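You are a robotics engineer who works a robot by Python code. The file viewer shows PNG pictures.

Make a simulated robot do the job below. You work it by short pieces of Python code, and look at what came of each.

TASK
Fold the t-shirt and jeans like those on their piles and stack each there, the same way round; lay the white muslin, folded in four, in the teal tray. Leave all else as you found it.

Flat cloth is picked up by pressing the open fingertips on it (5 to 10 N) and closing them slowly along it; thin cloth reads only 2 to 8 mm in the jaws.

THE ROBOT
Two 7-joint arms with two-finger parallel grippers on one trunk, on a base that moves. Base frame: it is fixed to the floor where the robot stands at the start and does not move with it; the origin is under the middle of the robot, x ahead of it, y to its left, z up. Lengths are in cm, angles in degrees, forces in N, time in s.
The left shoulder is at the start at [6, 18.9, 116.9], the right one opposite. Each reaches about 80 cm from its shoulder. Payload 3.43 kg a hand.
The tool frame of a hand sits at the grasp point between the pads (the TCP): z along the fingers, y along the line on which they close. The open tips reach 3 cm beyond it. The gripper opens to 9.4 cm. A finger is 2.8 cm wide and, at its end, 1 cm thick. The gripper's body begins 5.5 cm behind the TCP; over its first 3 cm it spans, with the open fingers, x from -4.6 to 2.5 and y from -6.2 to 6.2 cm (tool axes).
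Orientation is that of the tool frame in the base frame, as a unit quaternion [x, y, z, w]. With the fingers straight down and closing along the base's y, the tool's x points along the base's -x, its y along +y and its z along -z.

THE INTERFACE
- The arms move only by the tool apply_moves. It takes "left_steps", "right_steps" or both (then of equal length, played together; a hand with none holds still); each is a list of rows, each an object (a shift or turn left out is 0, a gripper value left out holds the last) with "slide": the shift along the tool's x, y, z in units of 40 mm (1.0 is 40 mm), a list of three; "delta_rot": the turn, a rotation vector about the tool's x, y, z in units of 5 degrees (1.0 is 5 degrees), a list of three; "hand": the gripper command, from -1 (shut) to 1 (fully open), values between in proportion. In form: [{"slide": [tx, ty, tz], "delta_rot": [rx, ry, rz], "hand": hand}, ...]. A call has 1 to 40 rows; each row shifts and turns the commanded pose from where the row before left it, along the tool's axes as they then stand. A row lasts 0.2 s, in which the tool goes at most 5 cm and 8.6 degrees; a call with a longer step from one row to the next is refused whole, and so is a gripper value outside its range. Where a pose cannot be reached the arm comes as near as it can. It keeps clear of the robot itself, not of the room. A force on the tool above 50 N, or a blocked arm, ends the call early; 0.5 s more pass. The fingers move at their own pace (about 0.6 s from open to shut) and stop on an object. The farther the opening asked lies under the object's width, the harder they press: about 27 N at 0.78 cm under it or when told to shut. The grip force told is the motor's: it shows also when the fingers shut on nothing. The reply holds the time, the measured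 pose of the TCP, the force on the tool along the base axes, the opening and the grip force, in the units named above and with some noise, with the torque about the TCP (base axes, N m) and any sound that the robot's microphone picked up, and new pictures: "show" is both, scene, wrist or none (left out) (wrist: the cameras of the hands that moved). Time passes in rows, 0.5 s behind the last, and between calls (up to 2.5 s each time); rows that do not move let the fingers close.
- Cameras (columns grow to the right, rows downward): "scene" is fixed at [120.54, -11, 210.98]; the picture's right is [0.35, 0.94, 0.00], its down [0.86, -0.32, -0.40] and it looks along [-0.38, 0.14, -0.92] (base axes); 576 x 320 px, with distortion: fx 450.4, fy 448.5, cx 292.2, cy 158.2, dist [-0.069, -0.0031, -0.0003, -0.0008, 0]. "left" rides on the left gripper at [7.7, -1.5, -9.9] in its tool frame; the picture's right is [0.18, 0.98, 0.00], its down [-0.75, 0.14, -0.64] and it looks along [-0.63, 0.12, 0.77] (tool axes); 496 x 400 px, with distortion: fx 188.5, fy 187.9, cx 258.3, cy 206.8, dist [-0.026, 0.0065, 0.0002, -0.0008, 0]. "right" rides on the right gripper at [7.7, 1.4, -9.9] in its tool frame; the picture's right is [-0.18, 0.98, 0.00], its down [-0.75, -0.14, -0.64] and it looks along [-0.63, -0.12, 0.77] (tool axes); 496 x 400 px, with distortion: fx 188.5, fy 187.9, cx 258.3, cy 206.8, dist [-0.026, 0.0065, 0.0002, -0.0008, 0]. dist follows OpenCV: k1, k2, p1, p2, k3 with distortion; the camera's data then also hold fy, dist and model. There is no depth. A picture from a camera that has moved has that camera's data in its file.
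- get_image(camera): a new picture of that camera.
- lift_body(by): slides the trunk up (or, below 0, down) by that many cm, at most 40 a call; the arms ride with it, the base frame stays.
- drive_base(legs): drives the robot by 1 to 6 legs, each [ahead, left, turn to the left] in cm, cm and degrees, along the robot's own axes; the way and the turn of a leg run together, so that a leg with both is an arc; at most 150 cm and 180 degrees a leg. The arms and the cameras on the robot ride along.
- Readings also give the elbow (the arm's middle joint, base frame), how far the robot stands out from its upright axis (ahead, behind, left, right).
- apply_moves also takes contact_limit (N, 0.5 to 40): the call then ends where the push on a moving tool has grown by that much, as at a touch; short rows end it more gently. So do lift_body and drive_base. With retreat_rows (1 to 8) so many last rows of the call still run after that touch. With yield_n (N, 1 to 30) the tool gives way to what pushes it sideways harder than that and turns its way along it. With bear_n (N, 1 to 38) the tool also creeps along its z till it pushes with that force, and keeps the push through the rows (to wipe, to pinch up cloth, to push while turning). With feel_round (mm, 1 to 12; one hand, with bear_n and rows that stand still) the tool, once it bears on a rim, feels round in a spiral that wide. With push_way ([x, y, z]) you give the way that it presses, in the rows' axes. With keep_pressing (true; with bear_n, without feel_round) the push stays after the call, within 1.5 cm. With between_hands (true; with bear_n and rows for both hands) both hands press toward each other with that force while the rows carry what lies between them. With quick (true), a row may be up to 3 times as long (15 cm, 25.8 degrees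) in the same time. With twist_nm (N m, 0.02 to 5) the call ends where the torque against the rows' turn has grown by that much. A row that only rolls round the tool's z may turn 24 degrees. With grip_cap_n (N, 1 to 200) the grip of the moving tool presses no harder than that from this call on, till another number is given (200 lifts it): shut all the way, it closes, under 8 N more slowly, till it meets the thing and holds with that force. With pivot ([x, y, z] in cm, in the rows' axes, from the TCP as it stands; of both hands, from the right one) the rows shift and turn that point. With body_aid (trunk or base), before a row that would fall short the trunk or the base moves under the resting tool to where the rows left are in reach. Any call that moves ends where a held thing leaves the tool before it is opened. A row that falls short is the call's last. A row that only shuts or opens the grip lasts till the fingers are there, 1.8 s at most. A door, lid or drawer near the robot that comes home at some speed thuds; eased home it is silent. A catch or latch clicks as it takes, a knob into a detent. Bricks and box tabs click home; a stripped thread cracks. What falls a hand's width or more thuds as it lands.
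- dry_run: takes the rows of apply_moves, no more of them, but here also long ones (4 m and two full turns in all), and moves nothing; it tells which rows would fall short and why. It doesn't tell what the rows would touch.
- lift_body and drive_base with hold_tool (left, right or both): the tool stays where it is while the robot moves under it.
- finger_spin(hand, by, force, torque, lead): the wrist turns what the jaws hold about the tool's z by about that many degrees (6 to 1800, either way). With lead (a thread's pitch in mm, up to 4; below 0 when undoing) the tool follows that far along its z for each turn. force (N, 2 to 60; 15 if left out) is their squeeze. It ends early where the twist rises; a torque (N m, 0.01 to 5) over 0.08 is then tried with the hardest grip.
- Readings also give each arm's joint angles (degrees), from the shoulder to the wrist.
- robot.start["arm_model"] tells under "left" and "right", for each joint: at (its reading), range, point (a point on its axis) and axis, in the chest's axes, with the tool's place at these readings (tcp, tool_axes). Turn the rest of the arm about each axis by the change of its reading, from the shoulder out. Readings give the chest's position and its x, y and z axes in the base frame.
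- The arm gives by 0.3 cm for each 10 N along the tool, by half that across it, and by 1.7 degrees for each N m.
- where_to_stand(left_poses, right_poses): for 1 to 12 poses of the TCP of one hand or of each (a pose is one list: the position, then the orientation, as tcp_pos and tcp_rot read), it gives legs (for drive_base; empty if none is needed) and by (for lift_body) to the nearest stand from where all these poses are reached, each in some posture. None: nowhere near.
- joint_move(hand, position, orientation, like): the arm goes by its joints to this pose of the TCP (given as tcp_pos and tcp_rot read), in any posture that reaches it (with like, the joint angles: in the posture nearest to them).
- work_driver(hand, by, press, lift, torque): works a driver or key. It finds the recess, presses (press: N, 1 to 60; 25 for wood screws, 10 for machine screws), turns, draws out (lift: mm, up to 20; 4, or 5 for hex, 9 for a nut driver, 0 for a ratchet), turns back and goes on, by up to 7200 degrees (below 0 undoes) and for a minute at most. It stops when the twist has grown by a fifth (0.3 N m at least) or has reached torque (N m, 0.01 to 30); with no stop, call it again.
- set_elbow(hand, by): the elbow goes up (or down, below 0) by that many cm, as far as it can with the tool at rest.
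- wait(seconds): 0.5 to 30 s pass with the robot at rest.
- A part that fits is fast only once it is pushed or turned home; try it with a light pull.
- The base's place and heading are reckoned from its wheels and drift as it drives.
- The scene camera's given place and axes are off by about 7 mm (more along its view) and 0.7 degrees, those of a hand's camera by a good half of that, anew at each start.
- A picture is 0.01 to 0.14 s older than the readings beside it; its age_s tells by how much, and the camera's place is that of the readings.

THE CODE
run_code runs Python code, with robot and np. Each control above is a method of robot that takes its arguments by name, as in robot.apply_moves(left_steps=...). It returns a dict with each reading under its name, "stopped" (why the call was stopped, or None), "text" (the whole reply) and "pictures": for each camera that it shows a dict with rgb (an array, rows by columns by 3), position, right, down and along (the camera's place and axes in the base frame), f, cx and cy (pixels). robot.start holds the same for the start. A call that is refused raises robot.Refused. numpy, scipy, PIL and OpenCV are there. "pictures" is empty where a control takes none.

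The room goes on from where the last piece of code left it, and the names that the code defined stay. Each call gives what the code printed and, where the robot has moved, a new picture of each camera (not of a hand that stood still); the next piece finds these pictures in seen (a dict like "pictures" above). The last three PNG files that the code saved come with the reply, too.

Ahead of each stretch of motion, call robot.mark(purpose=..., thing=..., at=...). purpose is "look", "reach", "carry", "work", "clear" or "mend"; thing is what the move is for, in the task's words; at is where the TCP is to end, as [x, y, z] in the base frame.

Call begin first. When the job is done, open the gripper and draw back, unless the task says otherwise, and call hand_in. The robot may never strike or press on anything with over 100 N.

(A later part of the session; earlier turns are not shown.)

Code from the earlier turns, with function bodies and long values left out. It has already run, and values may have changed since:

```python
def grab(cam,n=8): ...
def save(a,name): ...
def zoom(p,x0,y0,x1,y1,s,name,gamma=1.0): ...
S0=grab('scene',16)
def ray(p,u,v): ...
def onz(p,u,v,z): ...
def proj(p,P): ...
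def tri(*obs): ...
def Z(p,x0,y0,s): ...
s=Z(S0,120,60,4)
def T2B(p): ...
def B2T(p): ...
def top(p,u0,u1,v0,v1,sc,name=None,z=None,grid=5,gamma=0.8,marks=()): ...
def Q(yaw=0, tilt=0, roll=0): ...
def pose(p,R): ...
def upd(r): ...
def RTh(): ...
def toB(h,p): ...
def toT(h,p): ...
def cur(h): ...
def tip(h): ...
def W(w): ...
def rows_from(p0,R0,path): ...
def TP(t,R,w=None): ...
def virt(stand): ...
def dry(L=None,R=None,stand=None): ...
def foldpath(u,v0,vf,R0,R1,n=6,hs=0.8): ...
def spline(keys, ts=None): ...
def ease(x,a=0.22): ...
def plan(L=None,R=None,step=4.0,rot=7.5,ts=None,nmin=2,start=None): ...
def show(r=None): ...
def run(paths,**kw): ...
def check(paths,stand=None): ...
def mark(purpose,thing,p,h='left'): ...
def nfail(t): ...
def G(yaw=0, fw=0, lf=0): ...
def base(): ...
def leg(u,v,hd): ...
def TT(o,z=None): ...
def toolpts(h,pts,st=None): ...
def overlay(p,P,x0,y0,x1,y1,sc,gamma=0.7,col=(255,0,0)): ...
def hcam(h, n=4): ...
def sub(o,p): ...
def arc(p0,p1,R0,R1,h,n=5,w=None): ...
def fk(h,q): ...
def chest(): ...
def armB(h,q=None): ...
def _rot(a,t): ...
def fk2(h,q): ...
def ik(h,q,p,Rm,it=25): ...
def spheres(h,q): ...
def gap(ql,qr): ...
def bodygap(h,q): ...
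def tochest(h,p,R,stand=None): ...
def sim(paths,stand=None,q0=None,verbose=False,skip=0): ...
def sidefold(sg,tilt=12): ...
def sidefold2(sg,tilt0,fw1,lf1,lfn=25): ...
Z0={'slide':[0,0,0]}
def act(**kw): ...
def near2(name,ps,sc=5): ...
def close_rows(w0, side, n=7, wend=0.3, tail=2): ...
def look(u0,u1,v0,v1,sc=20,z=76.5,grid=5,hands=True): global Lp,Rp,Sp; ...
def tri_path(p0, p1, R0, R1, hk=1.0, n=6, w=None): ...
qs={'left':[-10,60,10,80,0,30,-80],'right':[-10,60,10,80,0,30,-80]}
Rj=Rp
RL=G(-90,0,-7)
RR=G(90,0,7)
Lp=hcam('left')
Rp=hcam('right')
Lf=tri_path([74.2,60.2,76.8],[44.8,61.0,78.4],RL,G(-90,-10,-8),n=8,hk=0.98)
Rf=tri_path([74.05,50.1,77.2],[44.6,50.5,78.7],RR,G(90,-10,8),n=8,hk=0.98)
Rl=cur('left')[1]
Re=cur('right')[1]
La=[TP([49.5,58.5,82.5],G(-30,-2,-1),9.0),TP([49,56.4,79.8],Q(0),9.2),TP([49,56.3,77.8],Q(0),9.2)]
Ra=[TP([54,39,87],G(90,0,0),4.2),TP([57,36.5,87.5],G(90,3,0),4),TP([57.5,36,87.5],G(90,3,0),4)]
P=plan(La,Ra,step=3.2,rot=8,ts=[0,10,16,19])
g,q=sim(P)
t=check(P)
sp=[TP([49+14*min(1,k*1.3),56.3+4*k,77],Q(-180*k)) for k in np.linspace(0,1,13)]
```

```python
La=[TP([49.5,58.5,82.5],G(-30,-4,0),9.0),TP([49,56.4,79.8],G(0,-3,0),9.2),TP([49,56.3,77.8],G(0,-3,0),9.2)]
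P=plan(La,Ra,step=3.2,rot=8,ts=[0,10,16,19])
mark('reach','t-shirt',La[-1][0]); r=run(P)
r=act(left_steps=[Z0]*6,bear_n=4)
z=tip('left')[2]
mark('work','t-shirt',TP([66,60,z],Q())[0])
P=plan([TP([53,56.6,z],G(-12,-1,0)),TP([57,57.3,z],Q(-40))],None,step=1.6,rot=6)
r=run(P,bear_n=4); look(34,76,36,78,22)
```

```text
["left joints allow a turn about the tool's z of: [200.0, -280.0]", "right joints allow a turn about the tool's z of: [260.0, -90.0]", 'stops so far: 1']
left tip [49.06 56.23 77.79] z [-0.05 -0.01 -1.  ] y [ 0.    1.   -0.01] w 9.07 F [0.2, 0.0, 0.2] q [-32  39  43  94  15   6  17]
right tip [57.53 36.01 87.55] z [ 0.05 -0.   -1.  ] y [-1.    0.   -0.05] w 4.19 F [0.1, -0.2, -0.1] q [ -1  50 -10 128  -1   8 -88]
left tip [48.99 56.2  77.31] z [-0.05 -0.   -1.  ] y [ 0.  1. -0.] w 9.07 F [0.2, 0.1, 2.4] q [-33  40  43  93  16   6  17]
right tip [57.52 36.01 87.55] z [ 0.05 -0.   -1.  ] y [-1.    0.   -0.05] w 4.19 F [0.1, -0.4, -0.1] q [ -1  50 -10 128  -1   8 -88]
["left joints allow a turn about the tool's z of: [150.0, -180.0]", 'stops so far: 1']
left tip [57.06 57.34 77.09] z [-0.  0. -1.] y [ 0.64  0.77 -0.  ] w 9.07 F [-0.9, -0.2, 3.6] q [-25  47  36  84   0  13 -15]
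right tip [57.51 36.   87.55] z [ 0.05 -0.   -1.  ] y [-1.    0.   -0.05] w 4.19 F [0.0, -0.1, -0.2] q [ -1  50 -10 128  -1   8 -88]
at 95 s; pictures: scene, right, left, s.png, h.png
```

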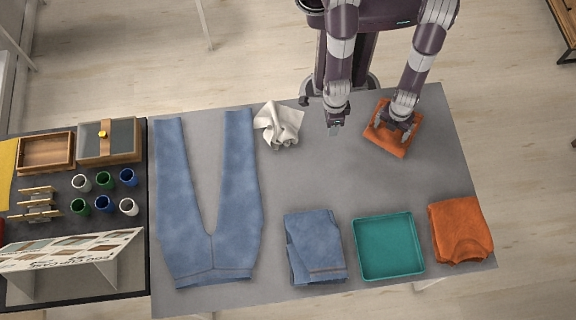

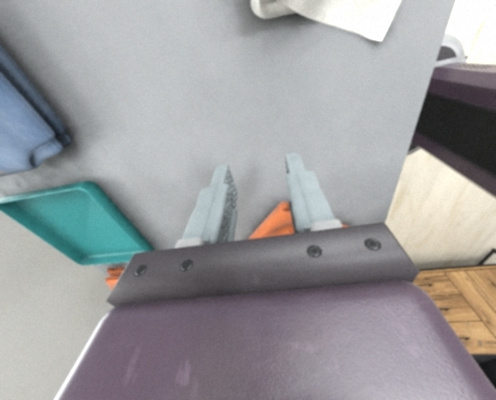

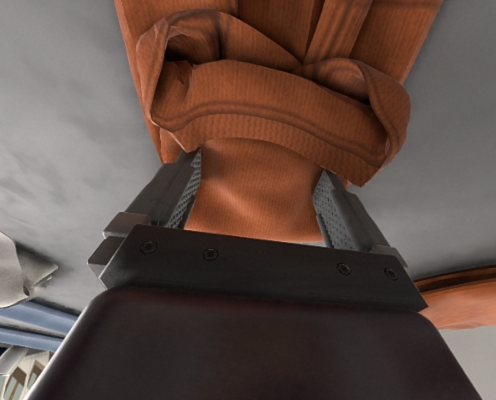

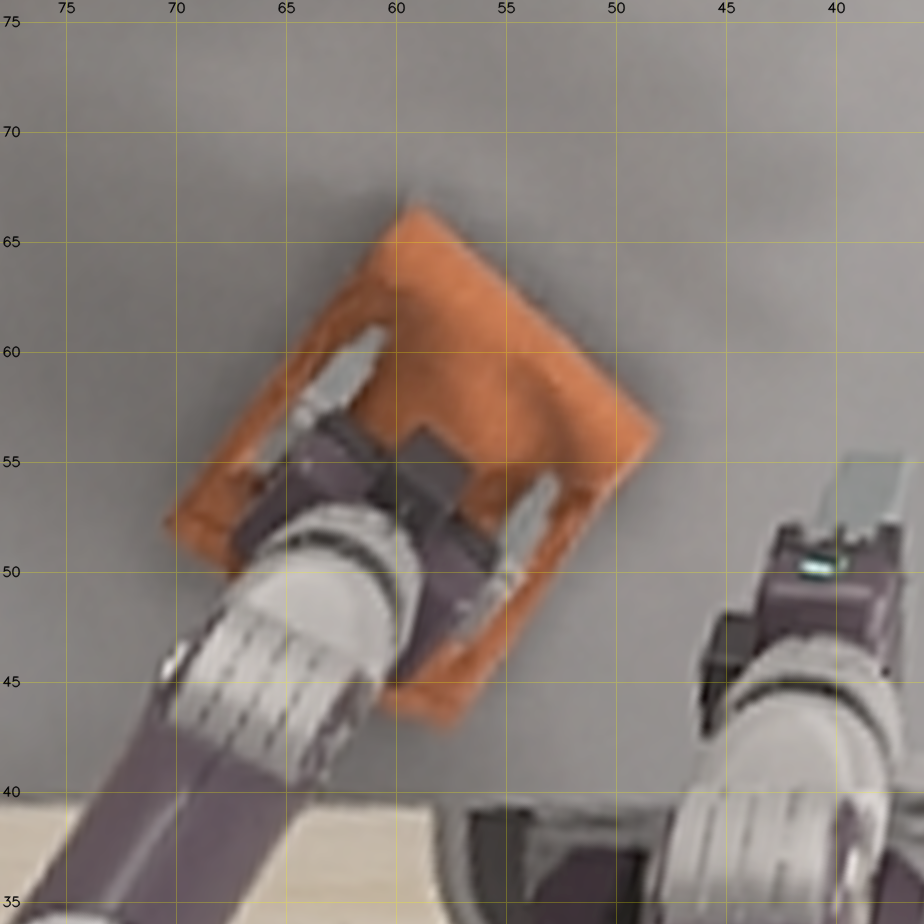

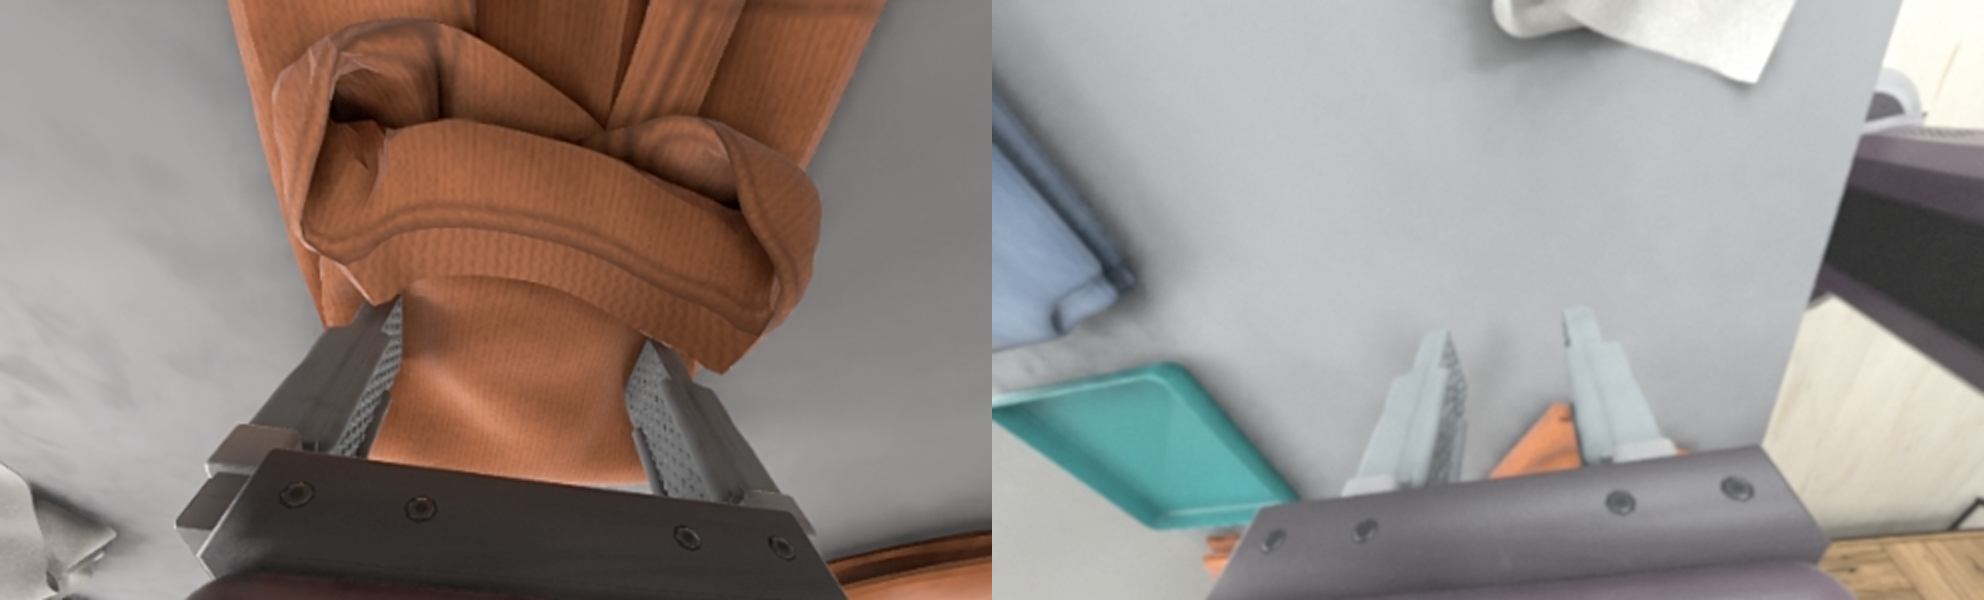

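```python
z=tip('left')[2]
P=plan([TP([60.5,58.5,z],Q(-90)),TP([63.5,60,z],Q(-140)),TP([66,61.5,z],Q(-182))],None,step=1.6,rot=8); g,q=sim(P); print(g,q['left']); t=check(P)
if 'every row' in t and g['gap']>4:
    r=run(P,bear_n=4); look(50,86,42,80,24)
```

```text
{'gap': 12.5, 'at': 0, 'err': [0.0, 0.0], 'body': 18.6} [-1.54273713e+01  5.77482873e+01  2.69991455e+01  6.98683983e+01
  1.42471520e-01  2.53662629e+01 -1.66776223e+02]
23 rows: every row is in reach
["left joints allow a turn about the tool's z of: [0.0, -330.0]", 'stops so far: 1']
left tip [66.03 61.43 77.01] z [ 0.   -0.01 -1.  ] y [-0.03 -1.    0.01] w 9.07 F [-0.7, -0.3, 3.9] q [ -16   57   28   70    1   25 -167]
right tip [57.5  36.01 87.57] z [ 0.05 -0.   -1.  ] y [-1.    0.   -0.05] w 4.19 F [0.1, -0.2, -0.2] q [ -1  50 -10 128  -1   8 -88]
at 100 s; pictures: scene, left, s.png, h.png
```

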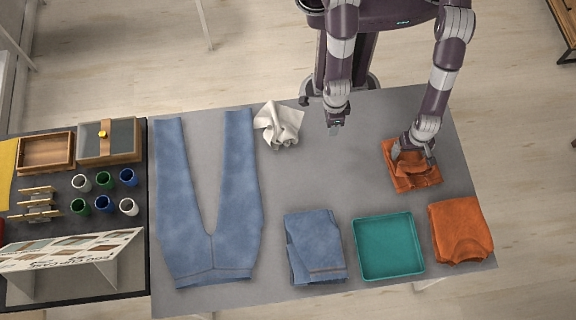

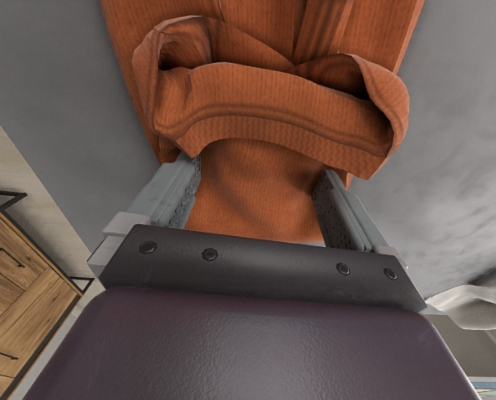

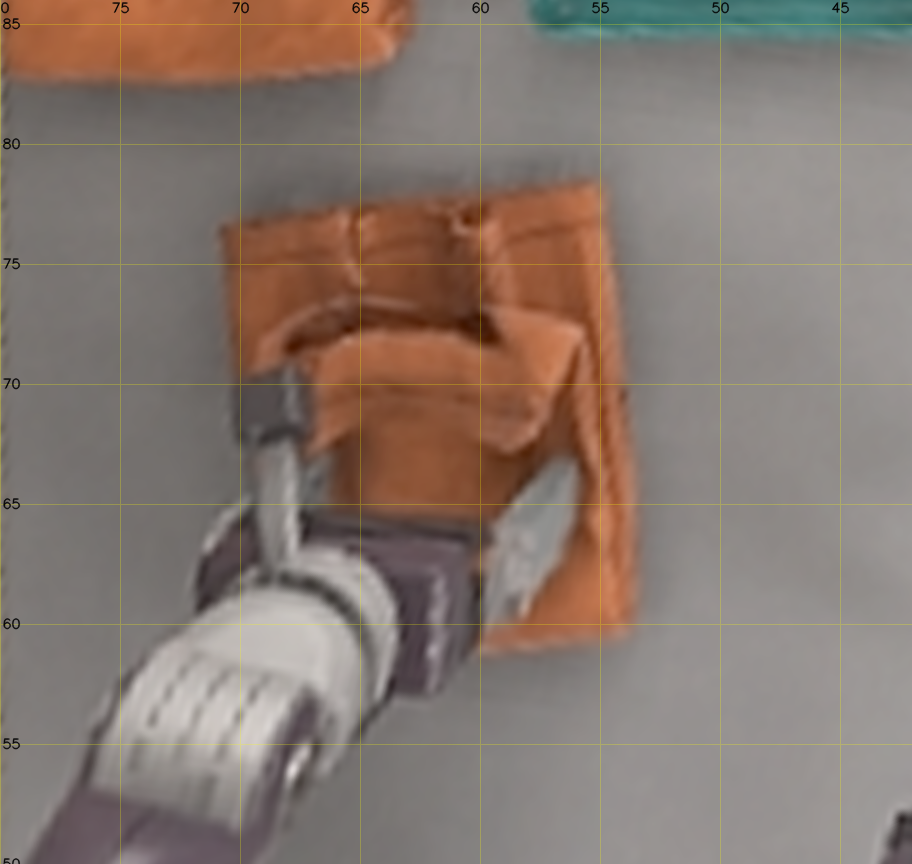

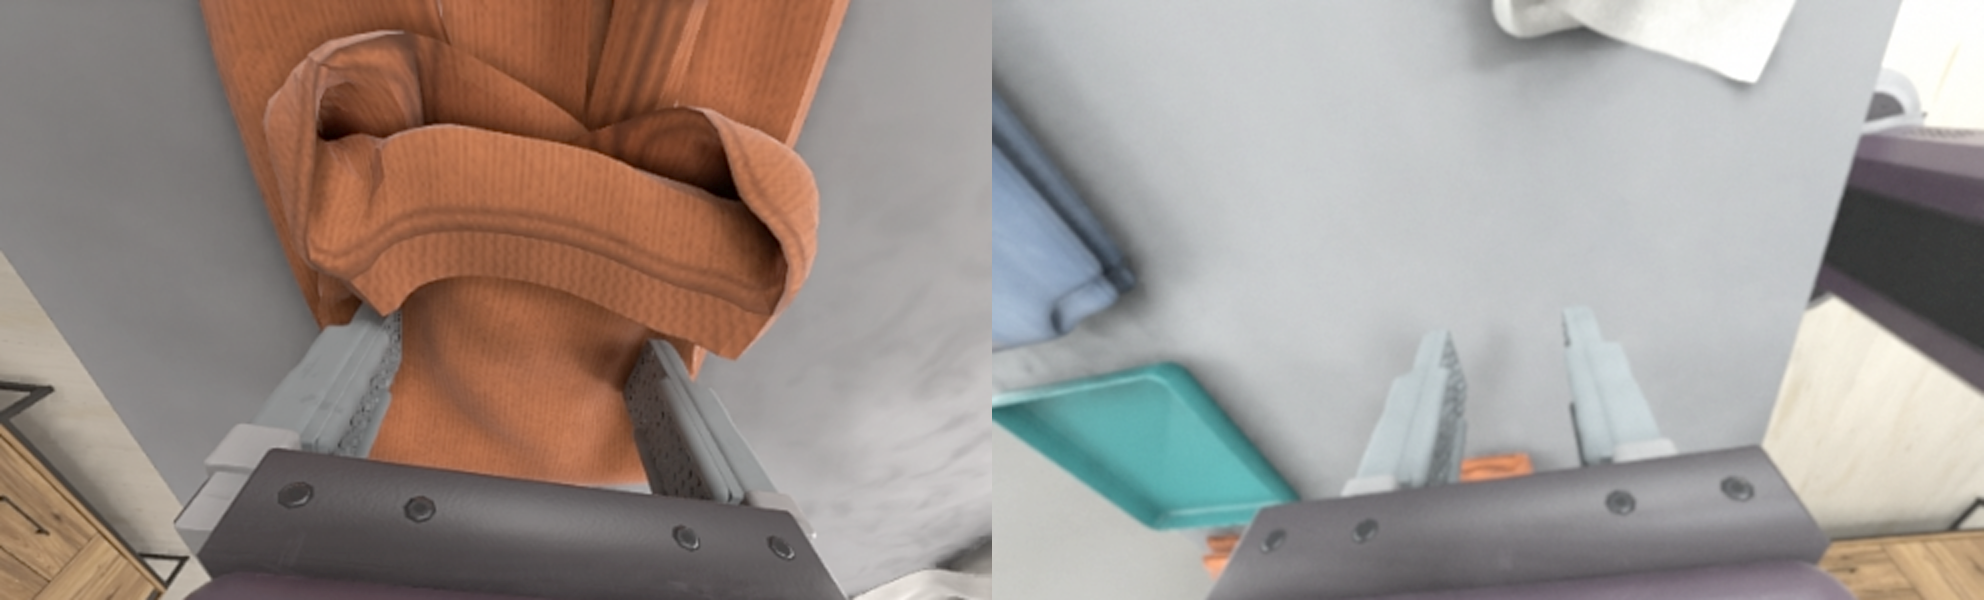

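```python
def sT(u,v,z=76.5):
    uv=proj(Sp,T2B([u,v,z]))[0]; return (Sp,uv[0],uv[1])
def triT(*o):
    X,e=tri(*o); return B2T(X).round(2),e
lh=Z(Lp,0,0,2)
print(triT(sT(67.3,58.2),lh(735,357)),triT(sT(67.1,66.9),lh(385,315)),triT(sT(68.8,62.6),lh(510,277)),triT(sT(72.2,62.6),lh(530,137)),triT(sT(72.3,55.9),lh(812,172)))
```

```text
(array([69.26, 56.6 , 81.54]), [0.02, 0.02]) (array([68.78, 65.29, 80.87]), [0.06, 0.06]) (array([69.04, 62.28, 77.44]), [0.13, 0.13]) (array([72.62, 62.24, 77.57]), [0.04, 0.04]) (array([73.11, 55.25, 78.69]), [0.02, 0.02])
at 100 s; pictures: none, as the robot has not moved
```

```python
Rl=cur('left')[1]
P=plan([TP([66.2,61.4,78.3],Rl,9.0),TP([69,61.5,79.0],Rl,8.0),TP([73,61.7,79.3],Rl,8.0),TP([77,62,79.4],Rl,8.0),TP([78.5,62,83],Rl,7.0)],None,step=1.7); g,q=sim(P); print(g,q['left']); t=check(P)
if 'every row' in t and g['gap']>4:
    mark('work','t-shirt',P['left'][-1][0]); r=run(P); look(50,86,42,80,24)
```

```text
{'gap': 16.6, 'at': 2, 'err': [0.3, 0.0], 'body': 18.7} [-1.16435670e+01  8.53610586e+01 -1.23446130e+01  5.31772758e+01
 -5.68023048e-02  5.30000000e+01 -1.70000000e+02]
15 rows: every row is in reach
["left joints allow a turn about the tool's z of: [0.0, -340.0]", 'stops so far: 1']
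left tip [78.49 61.95 82.84] z [-0. -0. -1.] y [-0.04 -1.    0.  ] w 7.03 F [0.0, 0.0, 0.4] q [ -12   82   -5   47    0   55 -171]
right tip [57.51 36.02 87.54] z [ 0.05 -0.   -1.  ] y [-1.    0.   -0.05] w 4.19 F [0.0, 0.0, -0.1] q [ -1  50  -9 128  -1   8 -88]
at 104 s; pictures: scene, left, s.png, h.png
```

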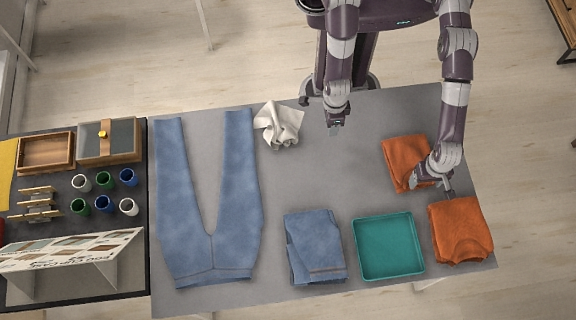

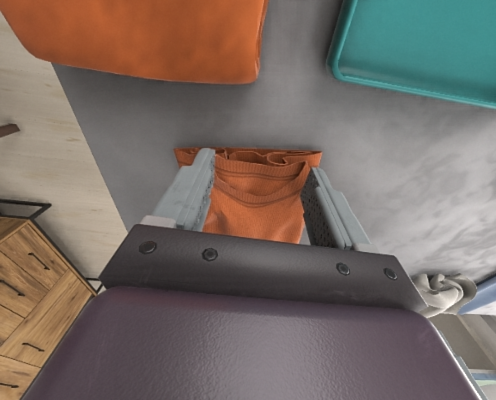

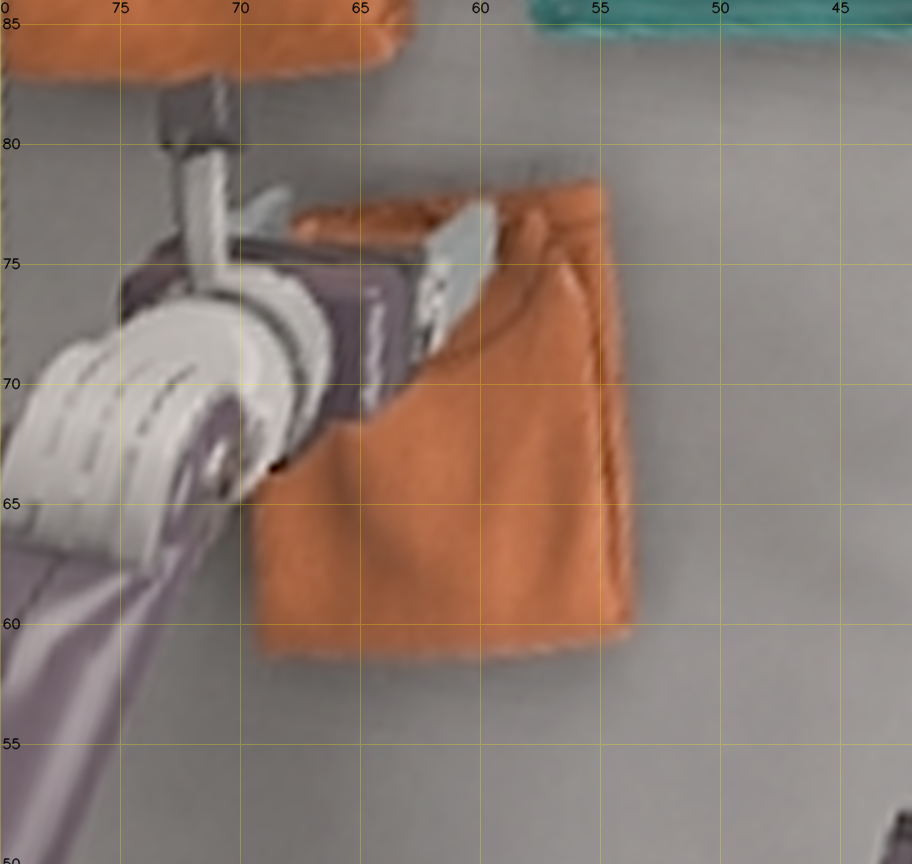

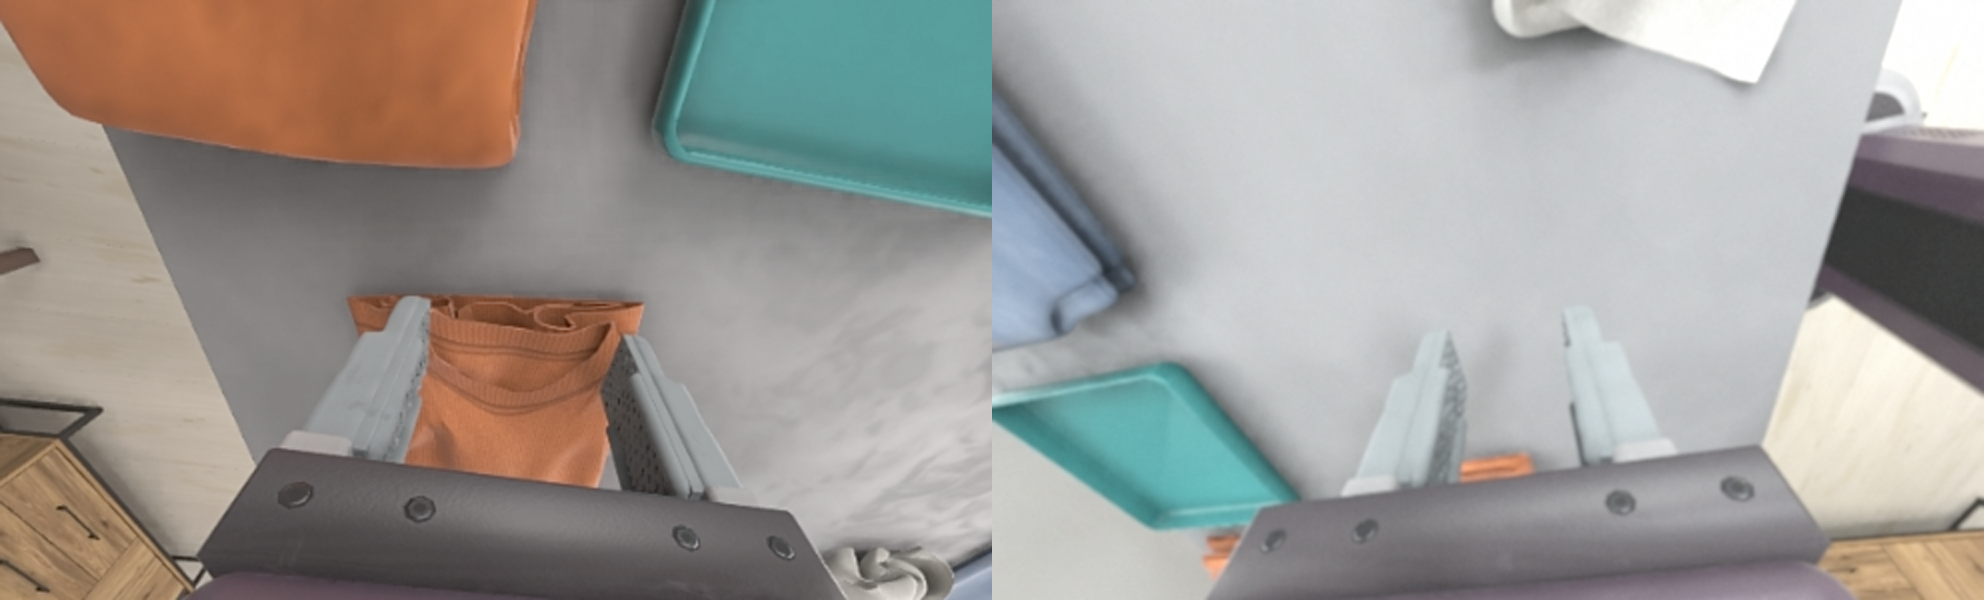

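```python
lh=Z(Lp,0,0,2)
print('near right',triT(s(1233,583),lh(512,158)),'near left',triT(s(1424,546),lh(72,113)))
print('tray corner',triT(s(1166,606),lh(662,148)))
rj=Z(Rj,10,100,8)
print('jeans pile near right',triT(s(655,622),rj(128,255)),'near left',triT(s(832,598),rj(1140,432)),'far left',triT(s(914,873),rj(1415,1155)),'waist right',triT(s(765,888),rj(955,1103)),'cuff',triT(s(665,741),rj(468,710)))
save(np.hstack([top(S0,78,108,56,86,28,z=81.5,grid=2),top(S0,76,106,10,40,28,z=82,grid=2)]),'a.png')
```

```text
near right (array([84.15, 63.11, 78.13]), [0.05, 0.05]) near left (array([83.37, 79.04, 78.11]), [0.08, 0.08])
tray corner (array([85.25, 57.49, 78.11]), [0.01, 0.01])
jeans pile near right (array([81.64, 18.35, 80.43]), [0.05, 0.05]) near left (array([81.26, 31.6 , 79.8 ]), [0.32, 0.32]) far left (array([102.71,  34.25,  80.47]), [0.15, 0.15]) waist right (array([102.42,  23.57,  81.42]), [0.2, 0.2]) cuff (array([90.83, 17.97, 80.57]), [0.16, 0.16])
at 104 s; pictures: a.png
```

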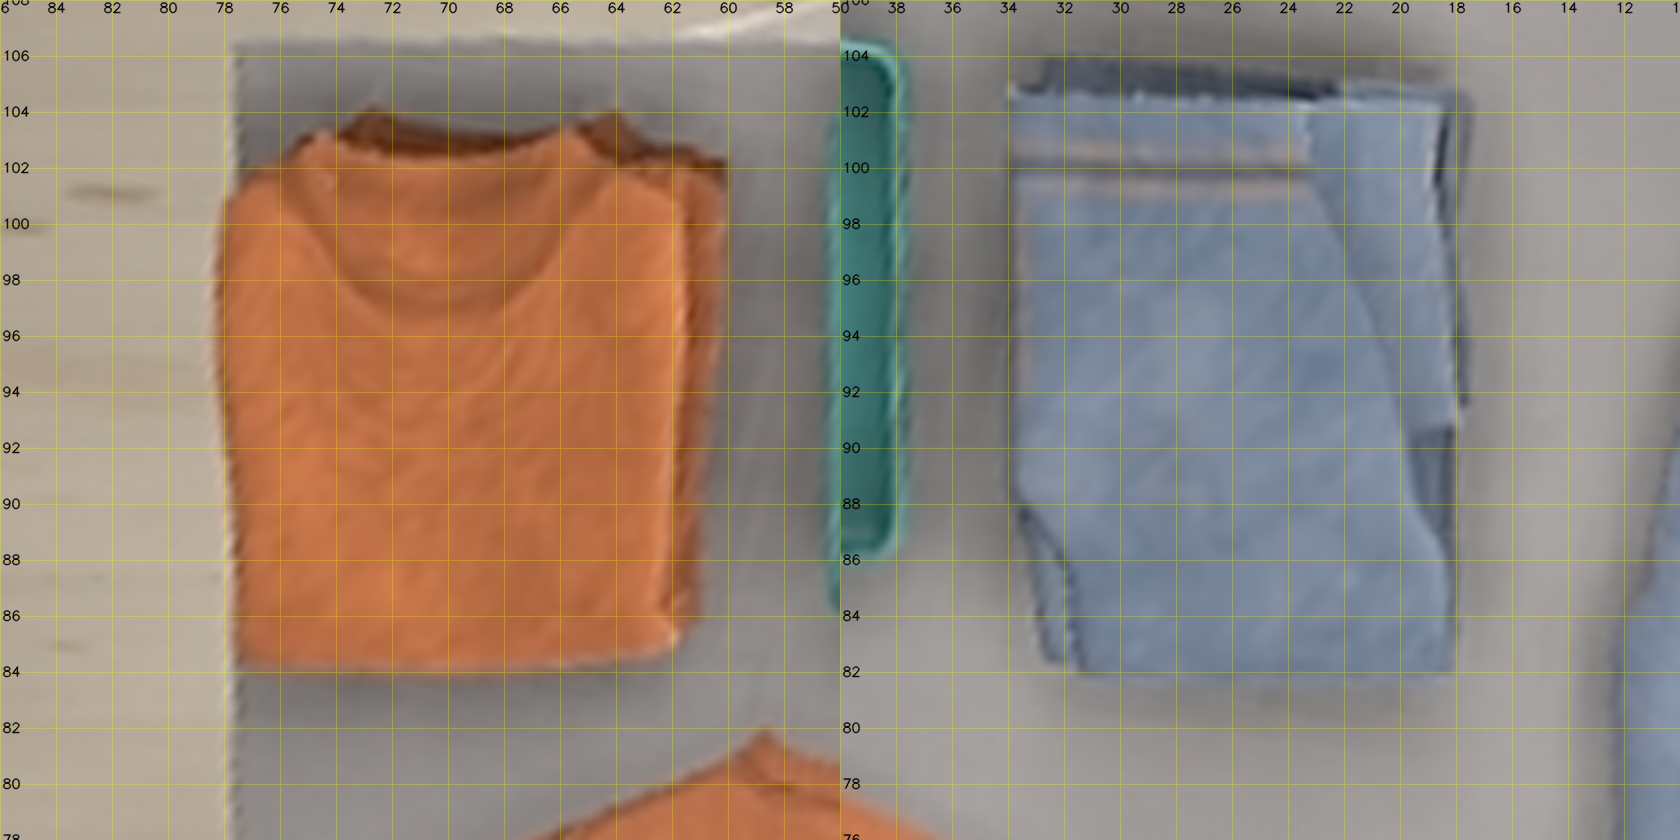

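```python
def carrytest(lean,fwfar=25,fwend=10,yl=-90,yr=90):
    L=[TP([60.5,67.3,82],G(yl,8,-lean)),TP([60.5,67.3,77],G(yl,8,-lean)),TP([68,68,85],G(yl,12,-lean)),TP([76,71,94],G(yl,16,-lean)),TP([87,75,96],G(yl,20,-lean)),TP([98,76.8,95.5],G(yl,fwfar,-lean)),TP([93,76.8,88],G(yl,(fwfar+fwend)/2,-lean)),TP([87.2,76.8,80.5],G(yl,fwend,-lean))]
    R=[TP([61,55.3,82],G(yr,8,lean)),TP([61,55.3,77],G(yr,8,lean)),TP([68,56,85],G(yr,12,lean)),TP([76,59,94],G(yr,16,lean)),TP([87,63,96],G(yr,20,lean)),TP([98,64.8,95.5],G(yr,fwfar,lean)),TP([93,64.8,88],G(yr,(fwfar+fwend)/2,lean)),TP([87.2,64.8,80.5],G(yr,fwend,lean))]
    return {'left':L,'right':R}
for stand in [(34,43.5,20,0),(30,45,20,0),(28,45,25,0),(32,42,30,0),(22,62,0,0),(22,58,10,0),(26,48,15,0)]:
    print(stand,[sim(carrytest(6,ff,fe),stand,q0=qs)[0] for ff,fe in ((30,10),(45,30))])
```

```text
(34, 43.5, 20, 0) [{'gap': 4.6, 'at': 2, 'err': [0.2, 11.7], 'body': 7.4}, {'gap': 4.4, 'at': 5, 'err': [0.2, 9.2], 'body': 7.4}]
(30, 45, 20, 0) [{'gap': 4.6, 'at': 2, 'err': [0.0, 36.1], 'body': 10.7}, {'gap': 4.4, 'at': 5, 'err': [0.0, 14.4], 'body': 10.7}]
(28, 45, 25, 0) [{'gap': 4.6, 'at': 2, 'err': [4.8, 44.9], 'body': 12.2}, {'gap': 4.4, 'at': 5, 'err': [0.0, 44.9], 'body': 12.2}]
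(32, 42, 30, 0) [{'gap': 4.5, 'at': 2, 'err': [3.8, 26.6], 'body': 9.7}, {'gap': 4.3, 'at': 5, 'err': [0.0, 3.1], 'body': 9.7}]
(22, 62, 0, 0) [{'gap': 4.9, 'at': 4, 'err': [0.0, 5.2], 'body': 13.8}, {'gap': 4.7, 'at': 5, 'err': [0.0, 0.0], 'body': 13.8}]
(22, 58, 10, 0) [{'gap': 4.8, 'at': 3, 'err': [2.4, 0.8], 'body': 15.8}, {'gap': 4.6, 'at': 5, 'err': [0.0, 0.0], 'body': 15.8}]
(26, 48, 15, 0) [{'gap': 4.7, 'at': 2, 'err': [1.2, 47.7], 'body': 13.7}, {'gap': 4.7, 'at': 2, 'err': [0.0, 20.8], 'body': 13.7}]
at 104 s; pictures: none, as the robot has not moved
```

```python
for stand,ff,fe in [((22,62,0,0),40,25),((32,43,25,0),35,15),((22,66,0,0),40,25)]:
    print(stand); sim(carrytest(4,ff,fe),stand,q0=qs,verbose=True)
```

```text
(22, 62, 0, 0)
0 4.2 [0. 0.] 15.6 [-22.  36.  35. 104. -10.  -4. -58.] [-19.  42.  26. 107. -15.  -4. -55.]
1 4.3 [0. 0.] 16.1 [-22.  44.  39.  95.  -6.  -7. -62.] [-19.  47.  33.  97.  -9.  -7. -61.]
2 4.2 [0. 0.] 20.2 [-17.  41.  23. 101.   2.   3. -74.] [-18.  47.  12. 105.   0.   3. -72.]
3 4.2 [0. 0.] 25.7 [-11.  37.  14.  94.   3.  18. -82.] [-19.  46.   3.  94.  -4.  21. -68.]
4 4.2 [0. 0.] 32.5 [ -4.  52.   5.  71.   5.  31. -89.] [-20.  66.  -7.  61.  -5.  40. -67.]
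5 4.1 [0.  0.1] 34.4 [ -2.  66.   3.  55.   8.  16. -94.] [-20.  94. -12.  20. -14.  40. -62.]
6 4.1 [0. 0.] 33.0 [ -2.  67.   8.  61.  11.  13. -98.] [-21.  81.   1.  38. -16.  29. -58.]
7 4.2 [0. 0.] 31.0 [  -2.   68.   13.   64.   16.   10. -103.] [-22.  80.   6.  45. -14.  24. -57.]
(32, 43, 25, 0)
0 3.9 [0. 0.] 9.8 [ -12.   11.   74.   83.   45.    8. -147.] [-38.  35.  36. 109.  39.  -9. -66.]
1 3.9 [0. 0.] 9.8 [ -12.   16.   85.   67.   50.    8. -152.] [-38.  39.  46.  96.  32. -10. -59.]
2 3.8 [0. 0.] 14.5 [ -13.   22.   54.   85.   39.   10. -140.] [-30.  45.  11. 119.  58.  -9. -93.]
3 4.0 [0.  0.9] 20.3 [ -11.   29.   29.   88.   22.   22. -123.] [ -26.   46.  -12.  121.  129.  -14. -170.]
4 8.2 [0.  7.2] 23.2 [  -9.   48.   16.   63.   16.   36. -118.] [ -21.   43.    9.   99.  122.  -18. -170.]
5 10.1 [ 0.  13.7] 27.6 [  -9.   70.    7.   39.   23.   34. -122.] [ -17.   77.  -24.   96.  114.  -23. -170.]
6 12.5 [ 0.  23.8] 23.5 [  -8.   72.   10.   42.   19.   35. -120.] [ -18.   85.  -24.  108.  119.  -18. -170.]
7 13.3 [ 0.  31.1] 18.7 [  -8.   75.   12.   44.   14.   36. -118.] [ -20.   95.  -24.  115.  123.  -11. -170.]
(22, 66, 0, 0)
0 4.2 [0. 0.] 15.5 [-28.  43.  25. 106.   8.  -3. -70.] [-12.  41.  26. 109. -21.  -6. -57.]
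1 4.3 [0. 0.] 16.0 [-28.  50.  29.  98.   3.  -6. -65.] [-12.  47.  34.  99. -14.  -9. -64.]
2 4.2 [0.  0.1] 20.1 [-23.  47.  14. 103. -13.   4. -54.] [-12.  59. -12. 121. -65.  -1. -13.]
3 4.2 [0. 0.] 25.8 [-16.  45.   1.  99.  -2.  18. -72.] [-14.  58. -24. 111.   0.  19. -76.]
4 4.2 [0. 0.] 32.6 [ -9.  59.  -6.  76.   2.  31. -82.] [-16.  72. -24.  75.  -3.  37. -73.]
5 4.1 [0. 0.] 34.8 [ -6.  72.  -8.  60.  -2.  15. -82.] [-16.  90. -23.  46. -14.  29. -64.]
6 4.1 [0. 0.] 33.1 [ -7.  72.  -4.  66.   1.  12. -84.] [-17.  89. -23.  60. -14.  22. -61.]
7 4.2 [0. 0.] 31.3 [ -7.  75.   0.  71.   5.   9. -88.] [-18.  90. -20.  68. -13.  18. -61.]
at 104 s; pictures: none, as the robot has not moved
```

```python
RL=G(-94,8,-4); RR=G(86,8,4)
bu,bv,bh=base(); du,dv=21.5-bu,63-bv
La=[TP([70,61,85],G(-140,3,-1),5.5),TP([60-du,67.3-dv,83],G(-92,8,-3),5.0)]
Ra=[TP([57.5,41,86],G(89,6,1),4.6),TP([60.5-du,55.0-dv,83.3],G(88,9,3),5.0)]
P=plan(La,Ra,step=3.6,rot=8,ts=[0,1,2]); g,q=sim(P); print(g,q); t=check(P)
if 'every row' in t and g['gap']>3.2:
    mark('reach','t-shirt',TP([60.5,67.3,77],RL)[0]); r=run(P)
    r=upd(robot.drive_base(legs=[leg(21.5,63,0)])); print(r['stopped'],base()); show()
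    look(50,106,46,84,18)
    save(np.hstack([top(p,52,82,48,76,24,z=z,grid=2) for p,z in((Lp,77.0),(Rp,77.4))]),'b.png')
```

```text
{'gap': 4.2, 'at': 15, 'err': [0.2, 0.0], 'body': 16.0} {'left': array([-24.28051155,  46.60408976,  13.12254106, 116.85845711,
         6.4618385 ,  -5.18683598, -74.27303951]), 'right': array([-1.78713069e+01,  5.59778544e+01, -5.57647605e+00,  1.28153667e+02,
       -9.32997749e-02, -8.07543815e+00, -6.99678256e+01])}
16 rows: every row is in reach
["left joints allow a turn about the tool's z of: [100.0, -360.0]", "right joints allow a turn about the tool's z of: [360.0, -260.0]", 'stops so far: 1']
left tip [55.92 58.91 82.91] z [ 0.14 -0.05 -0.99] y [ 0.99 -0.03  0.14] w 5.12 F [0.3, 0.0, 0.0] q [-25  44  18 114  10  -5 -77]
right tip [56.32 46.59 83.28] z [ 0.16  0.05 -0.99] y [-0.99  0.04 -0.16] w 5.08 F [0.3, -0.2, 0.1] q [-18  54  -1 126   0  -8 -70]
None (np.float64(21.342121427428882), np.float64(62.83415047888821), np.float64(-0.20000000000000107))
left tip [60.18 67.34 82.93] z [ 0.14 -0.05 -0.99] y [ 0.99 -0.04  0.14] w 5.12 F [-0.1, 0.1, 0.3] q [-25  44  18 114  10  -5 -77]
right tip [60.63 54.97 83.24] z [ 0.16  0.05 -0.99] y [-0.99  0.04 -0.15] w 5.08 F [0.3, -0.2, 0.0] q [-18  54  -1 126   0  -8 -70]
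at 109 s; pictures: scene, right, left, s.png, h.png, b.png
```

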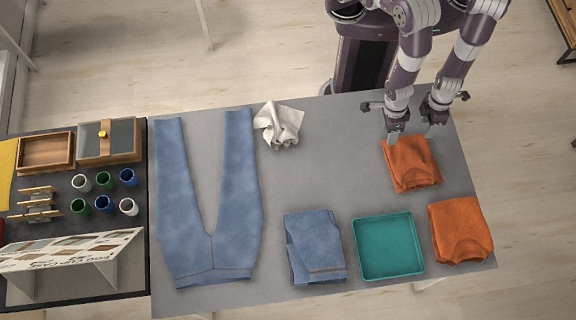

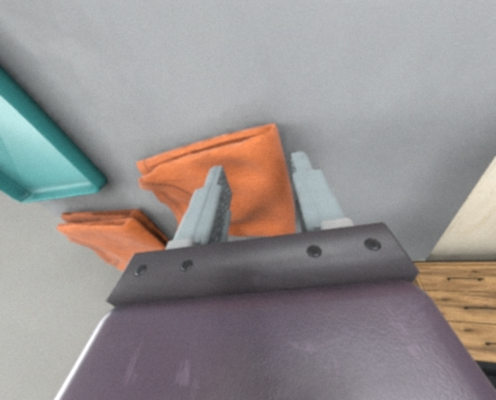

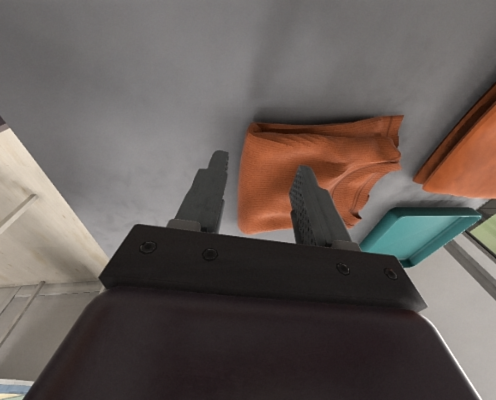

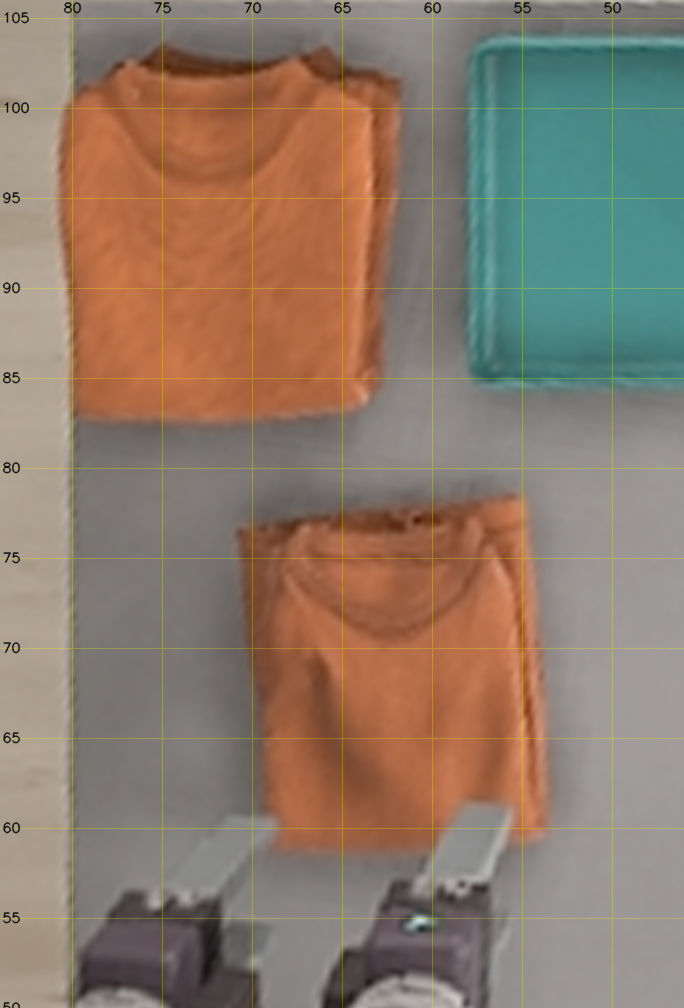

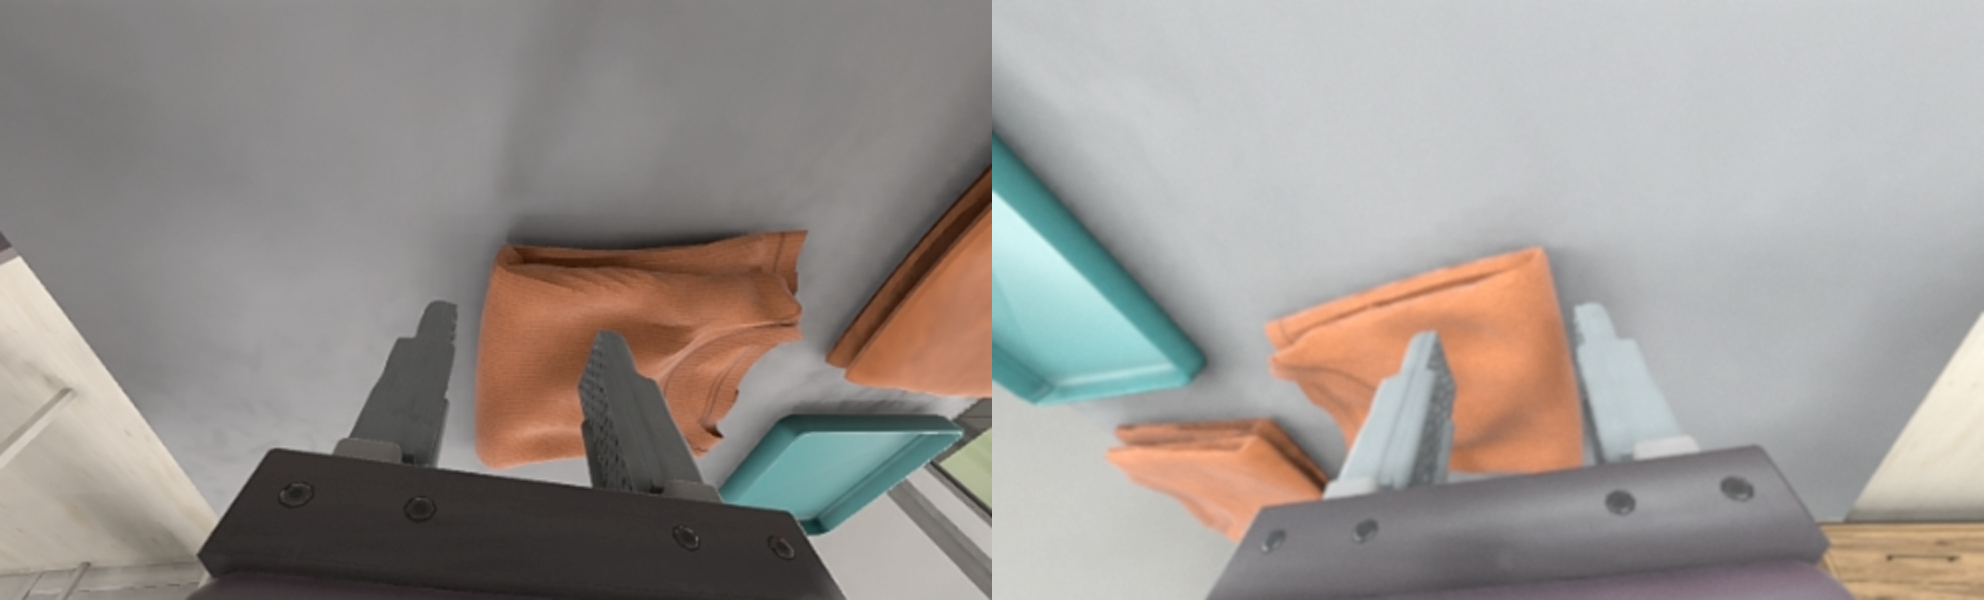

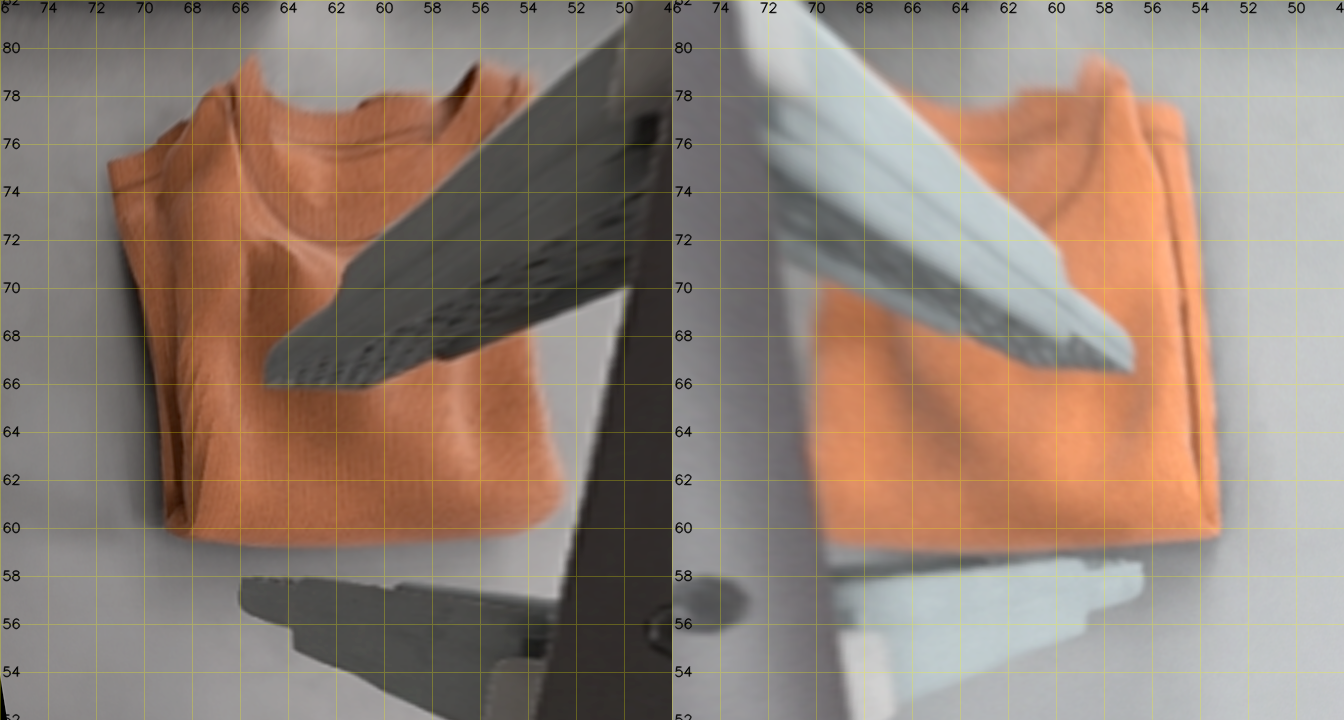

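```python
RL=G(-91,8,-4); RR=G(88,8,4)
P=plan([TP([60.9,67.0,79.8],RL),TP([61.0,66.9,77.6],RL)],[TP([60.9,55.2,80.2],RR),TP([61.0,55.3,78.0],RR)],step=1.8,ts=[0,3,5]); g,q=sim(P); print(g); t=check(P)
if 'every row' in t and g['gap']>3.0:
    r=run(P)
    r=act(left_steps=[Z0]*7,right_steps=[Z0]*7,bear_n=7)
    Lp=hcam('left');Rp=hcam('right'); near2('a.png',(Lp,Rp),4)
```

```text
{'gap': 3.8, 'at': 3, 'err': [0.0, 0.0], 'body': 16.1}
4 rows: every row is in reach
["left joints allow a turn about the tool's z of: [270.0, -230.0]", "right joints allow a turn about the tool's z of: [230.0, -110.0]", 'stops so far: 1']
left tip [60.91 66.75 77.65] z [ 0.14 -0.07 -0.99] y [ 0.99 -0.01  0.14] w 5.12 F [0.5, 0.2, 0.3] q [-24  52  22 105  -1  -8 -66]
right tip [60.96 55.22 78.02] z [ 0.14  0.07 -0.99] y [-0.99  0.04 -0.14] w 5.08 F [0.0, -0.3, 0.2] q [-17  63   1 119  -6 -11 -64]
left tip [61.12 66.7  76.57] z [ 0.14 -0.07 -0.99] y [ 0.99 -0.01  0.15] w 5.12 F [0.8, 0.6, 4.5] q [-24  54  22 103  -1  -9 -66]
right tip [61.11 55.3  76.85] z [ 0.15  0.07 -0.99] y [-0.99  0.04 -0.14] w 5.08 F [0.3, -0.6, 4.2] q [-17  65   1 117  -6 -12 -65]
at 112 s; pictures: scene, right, left, a.png
```

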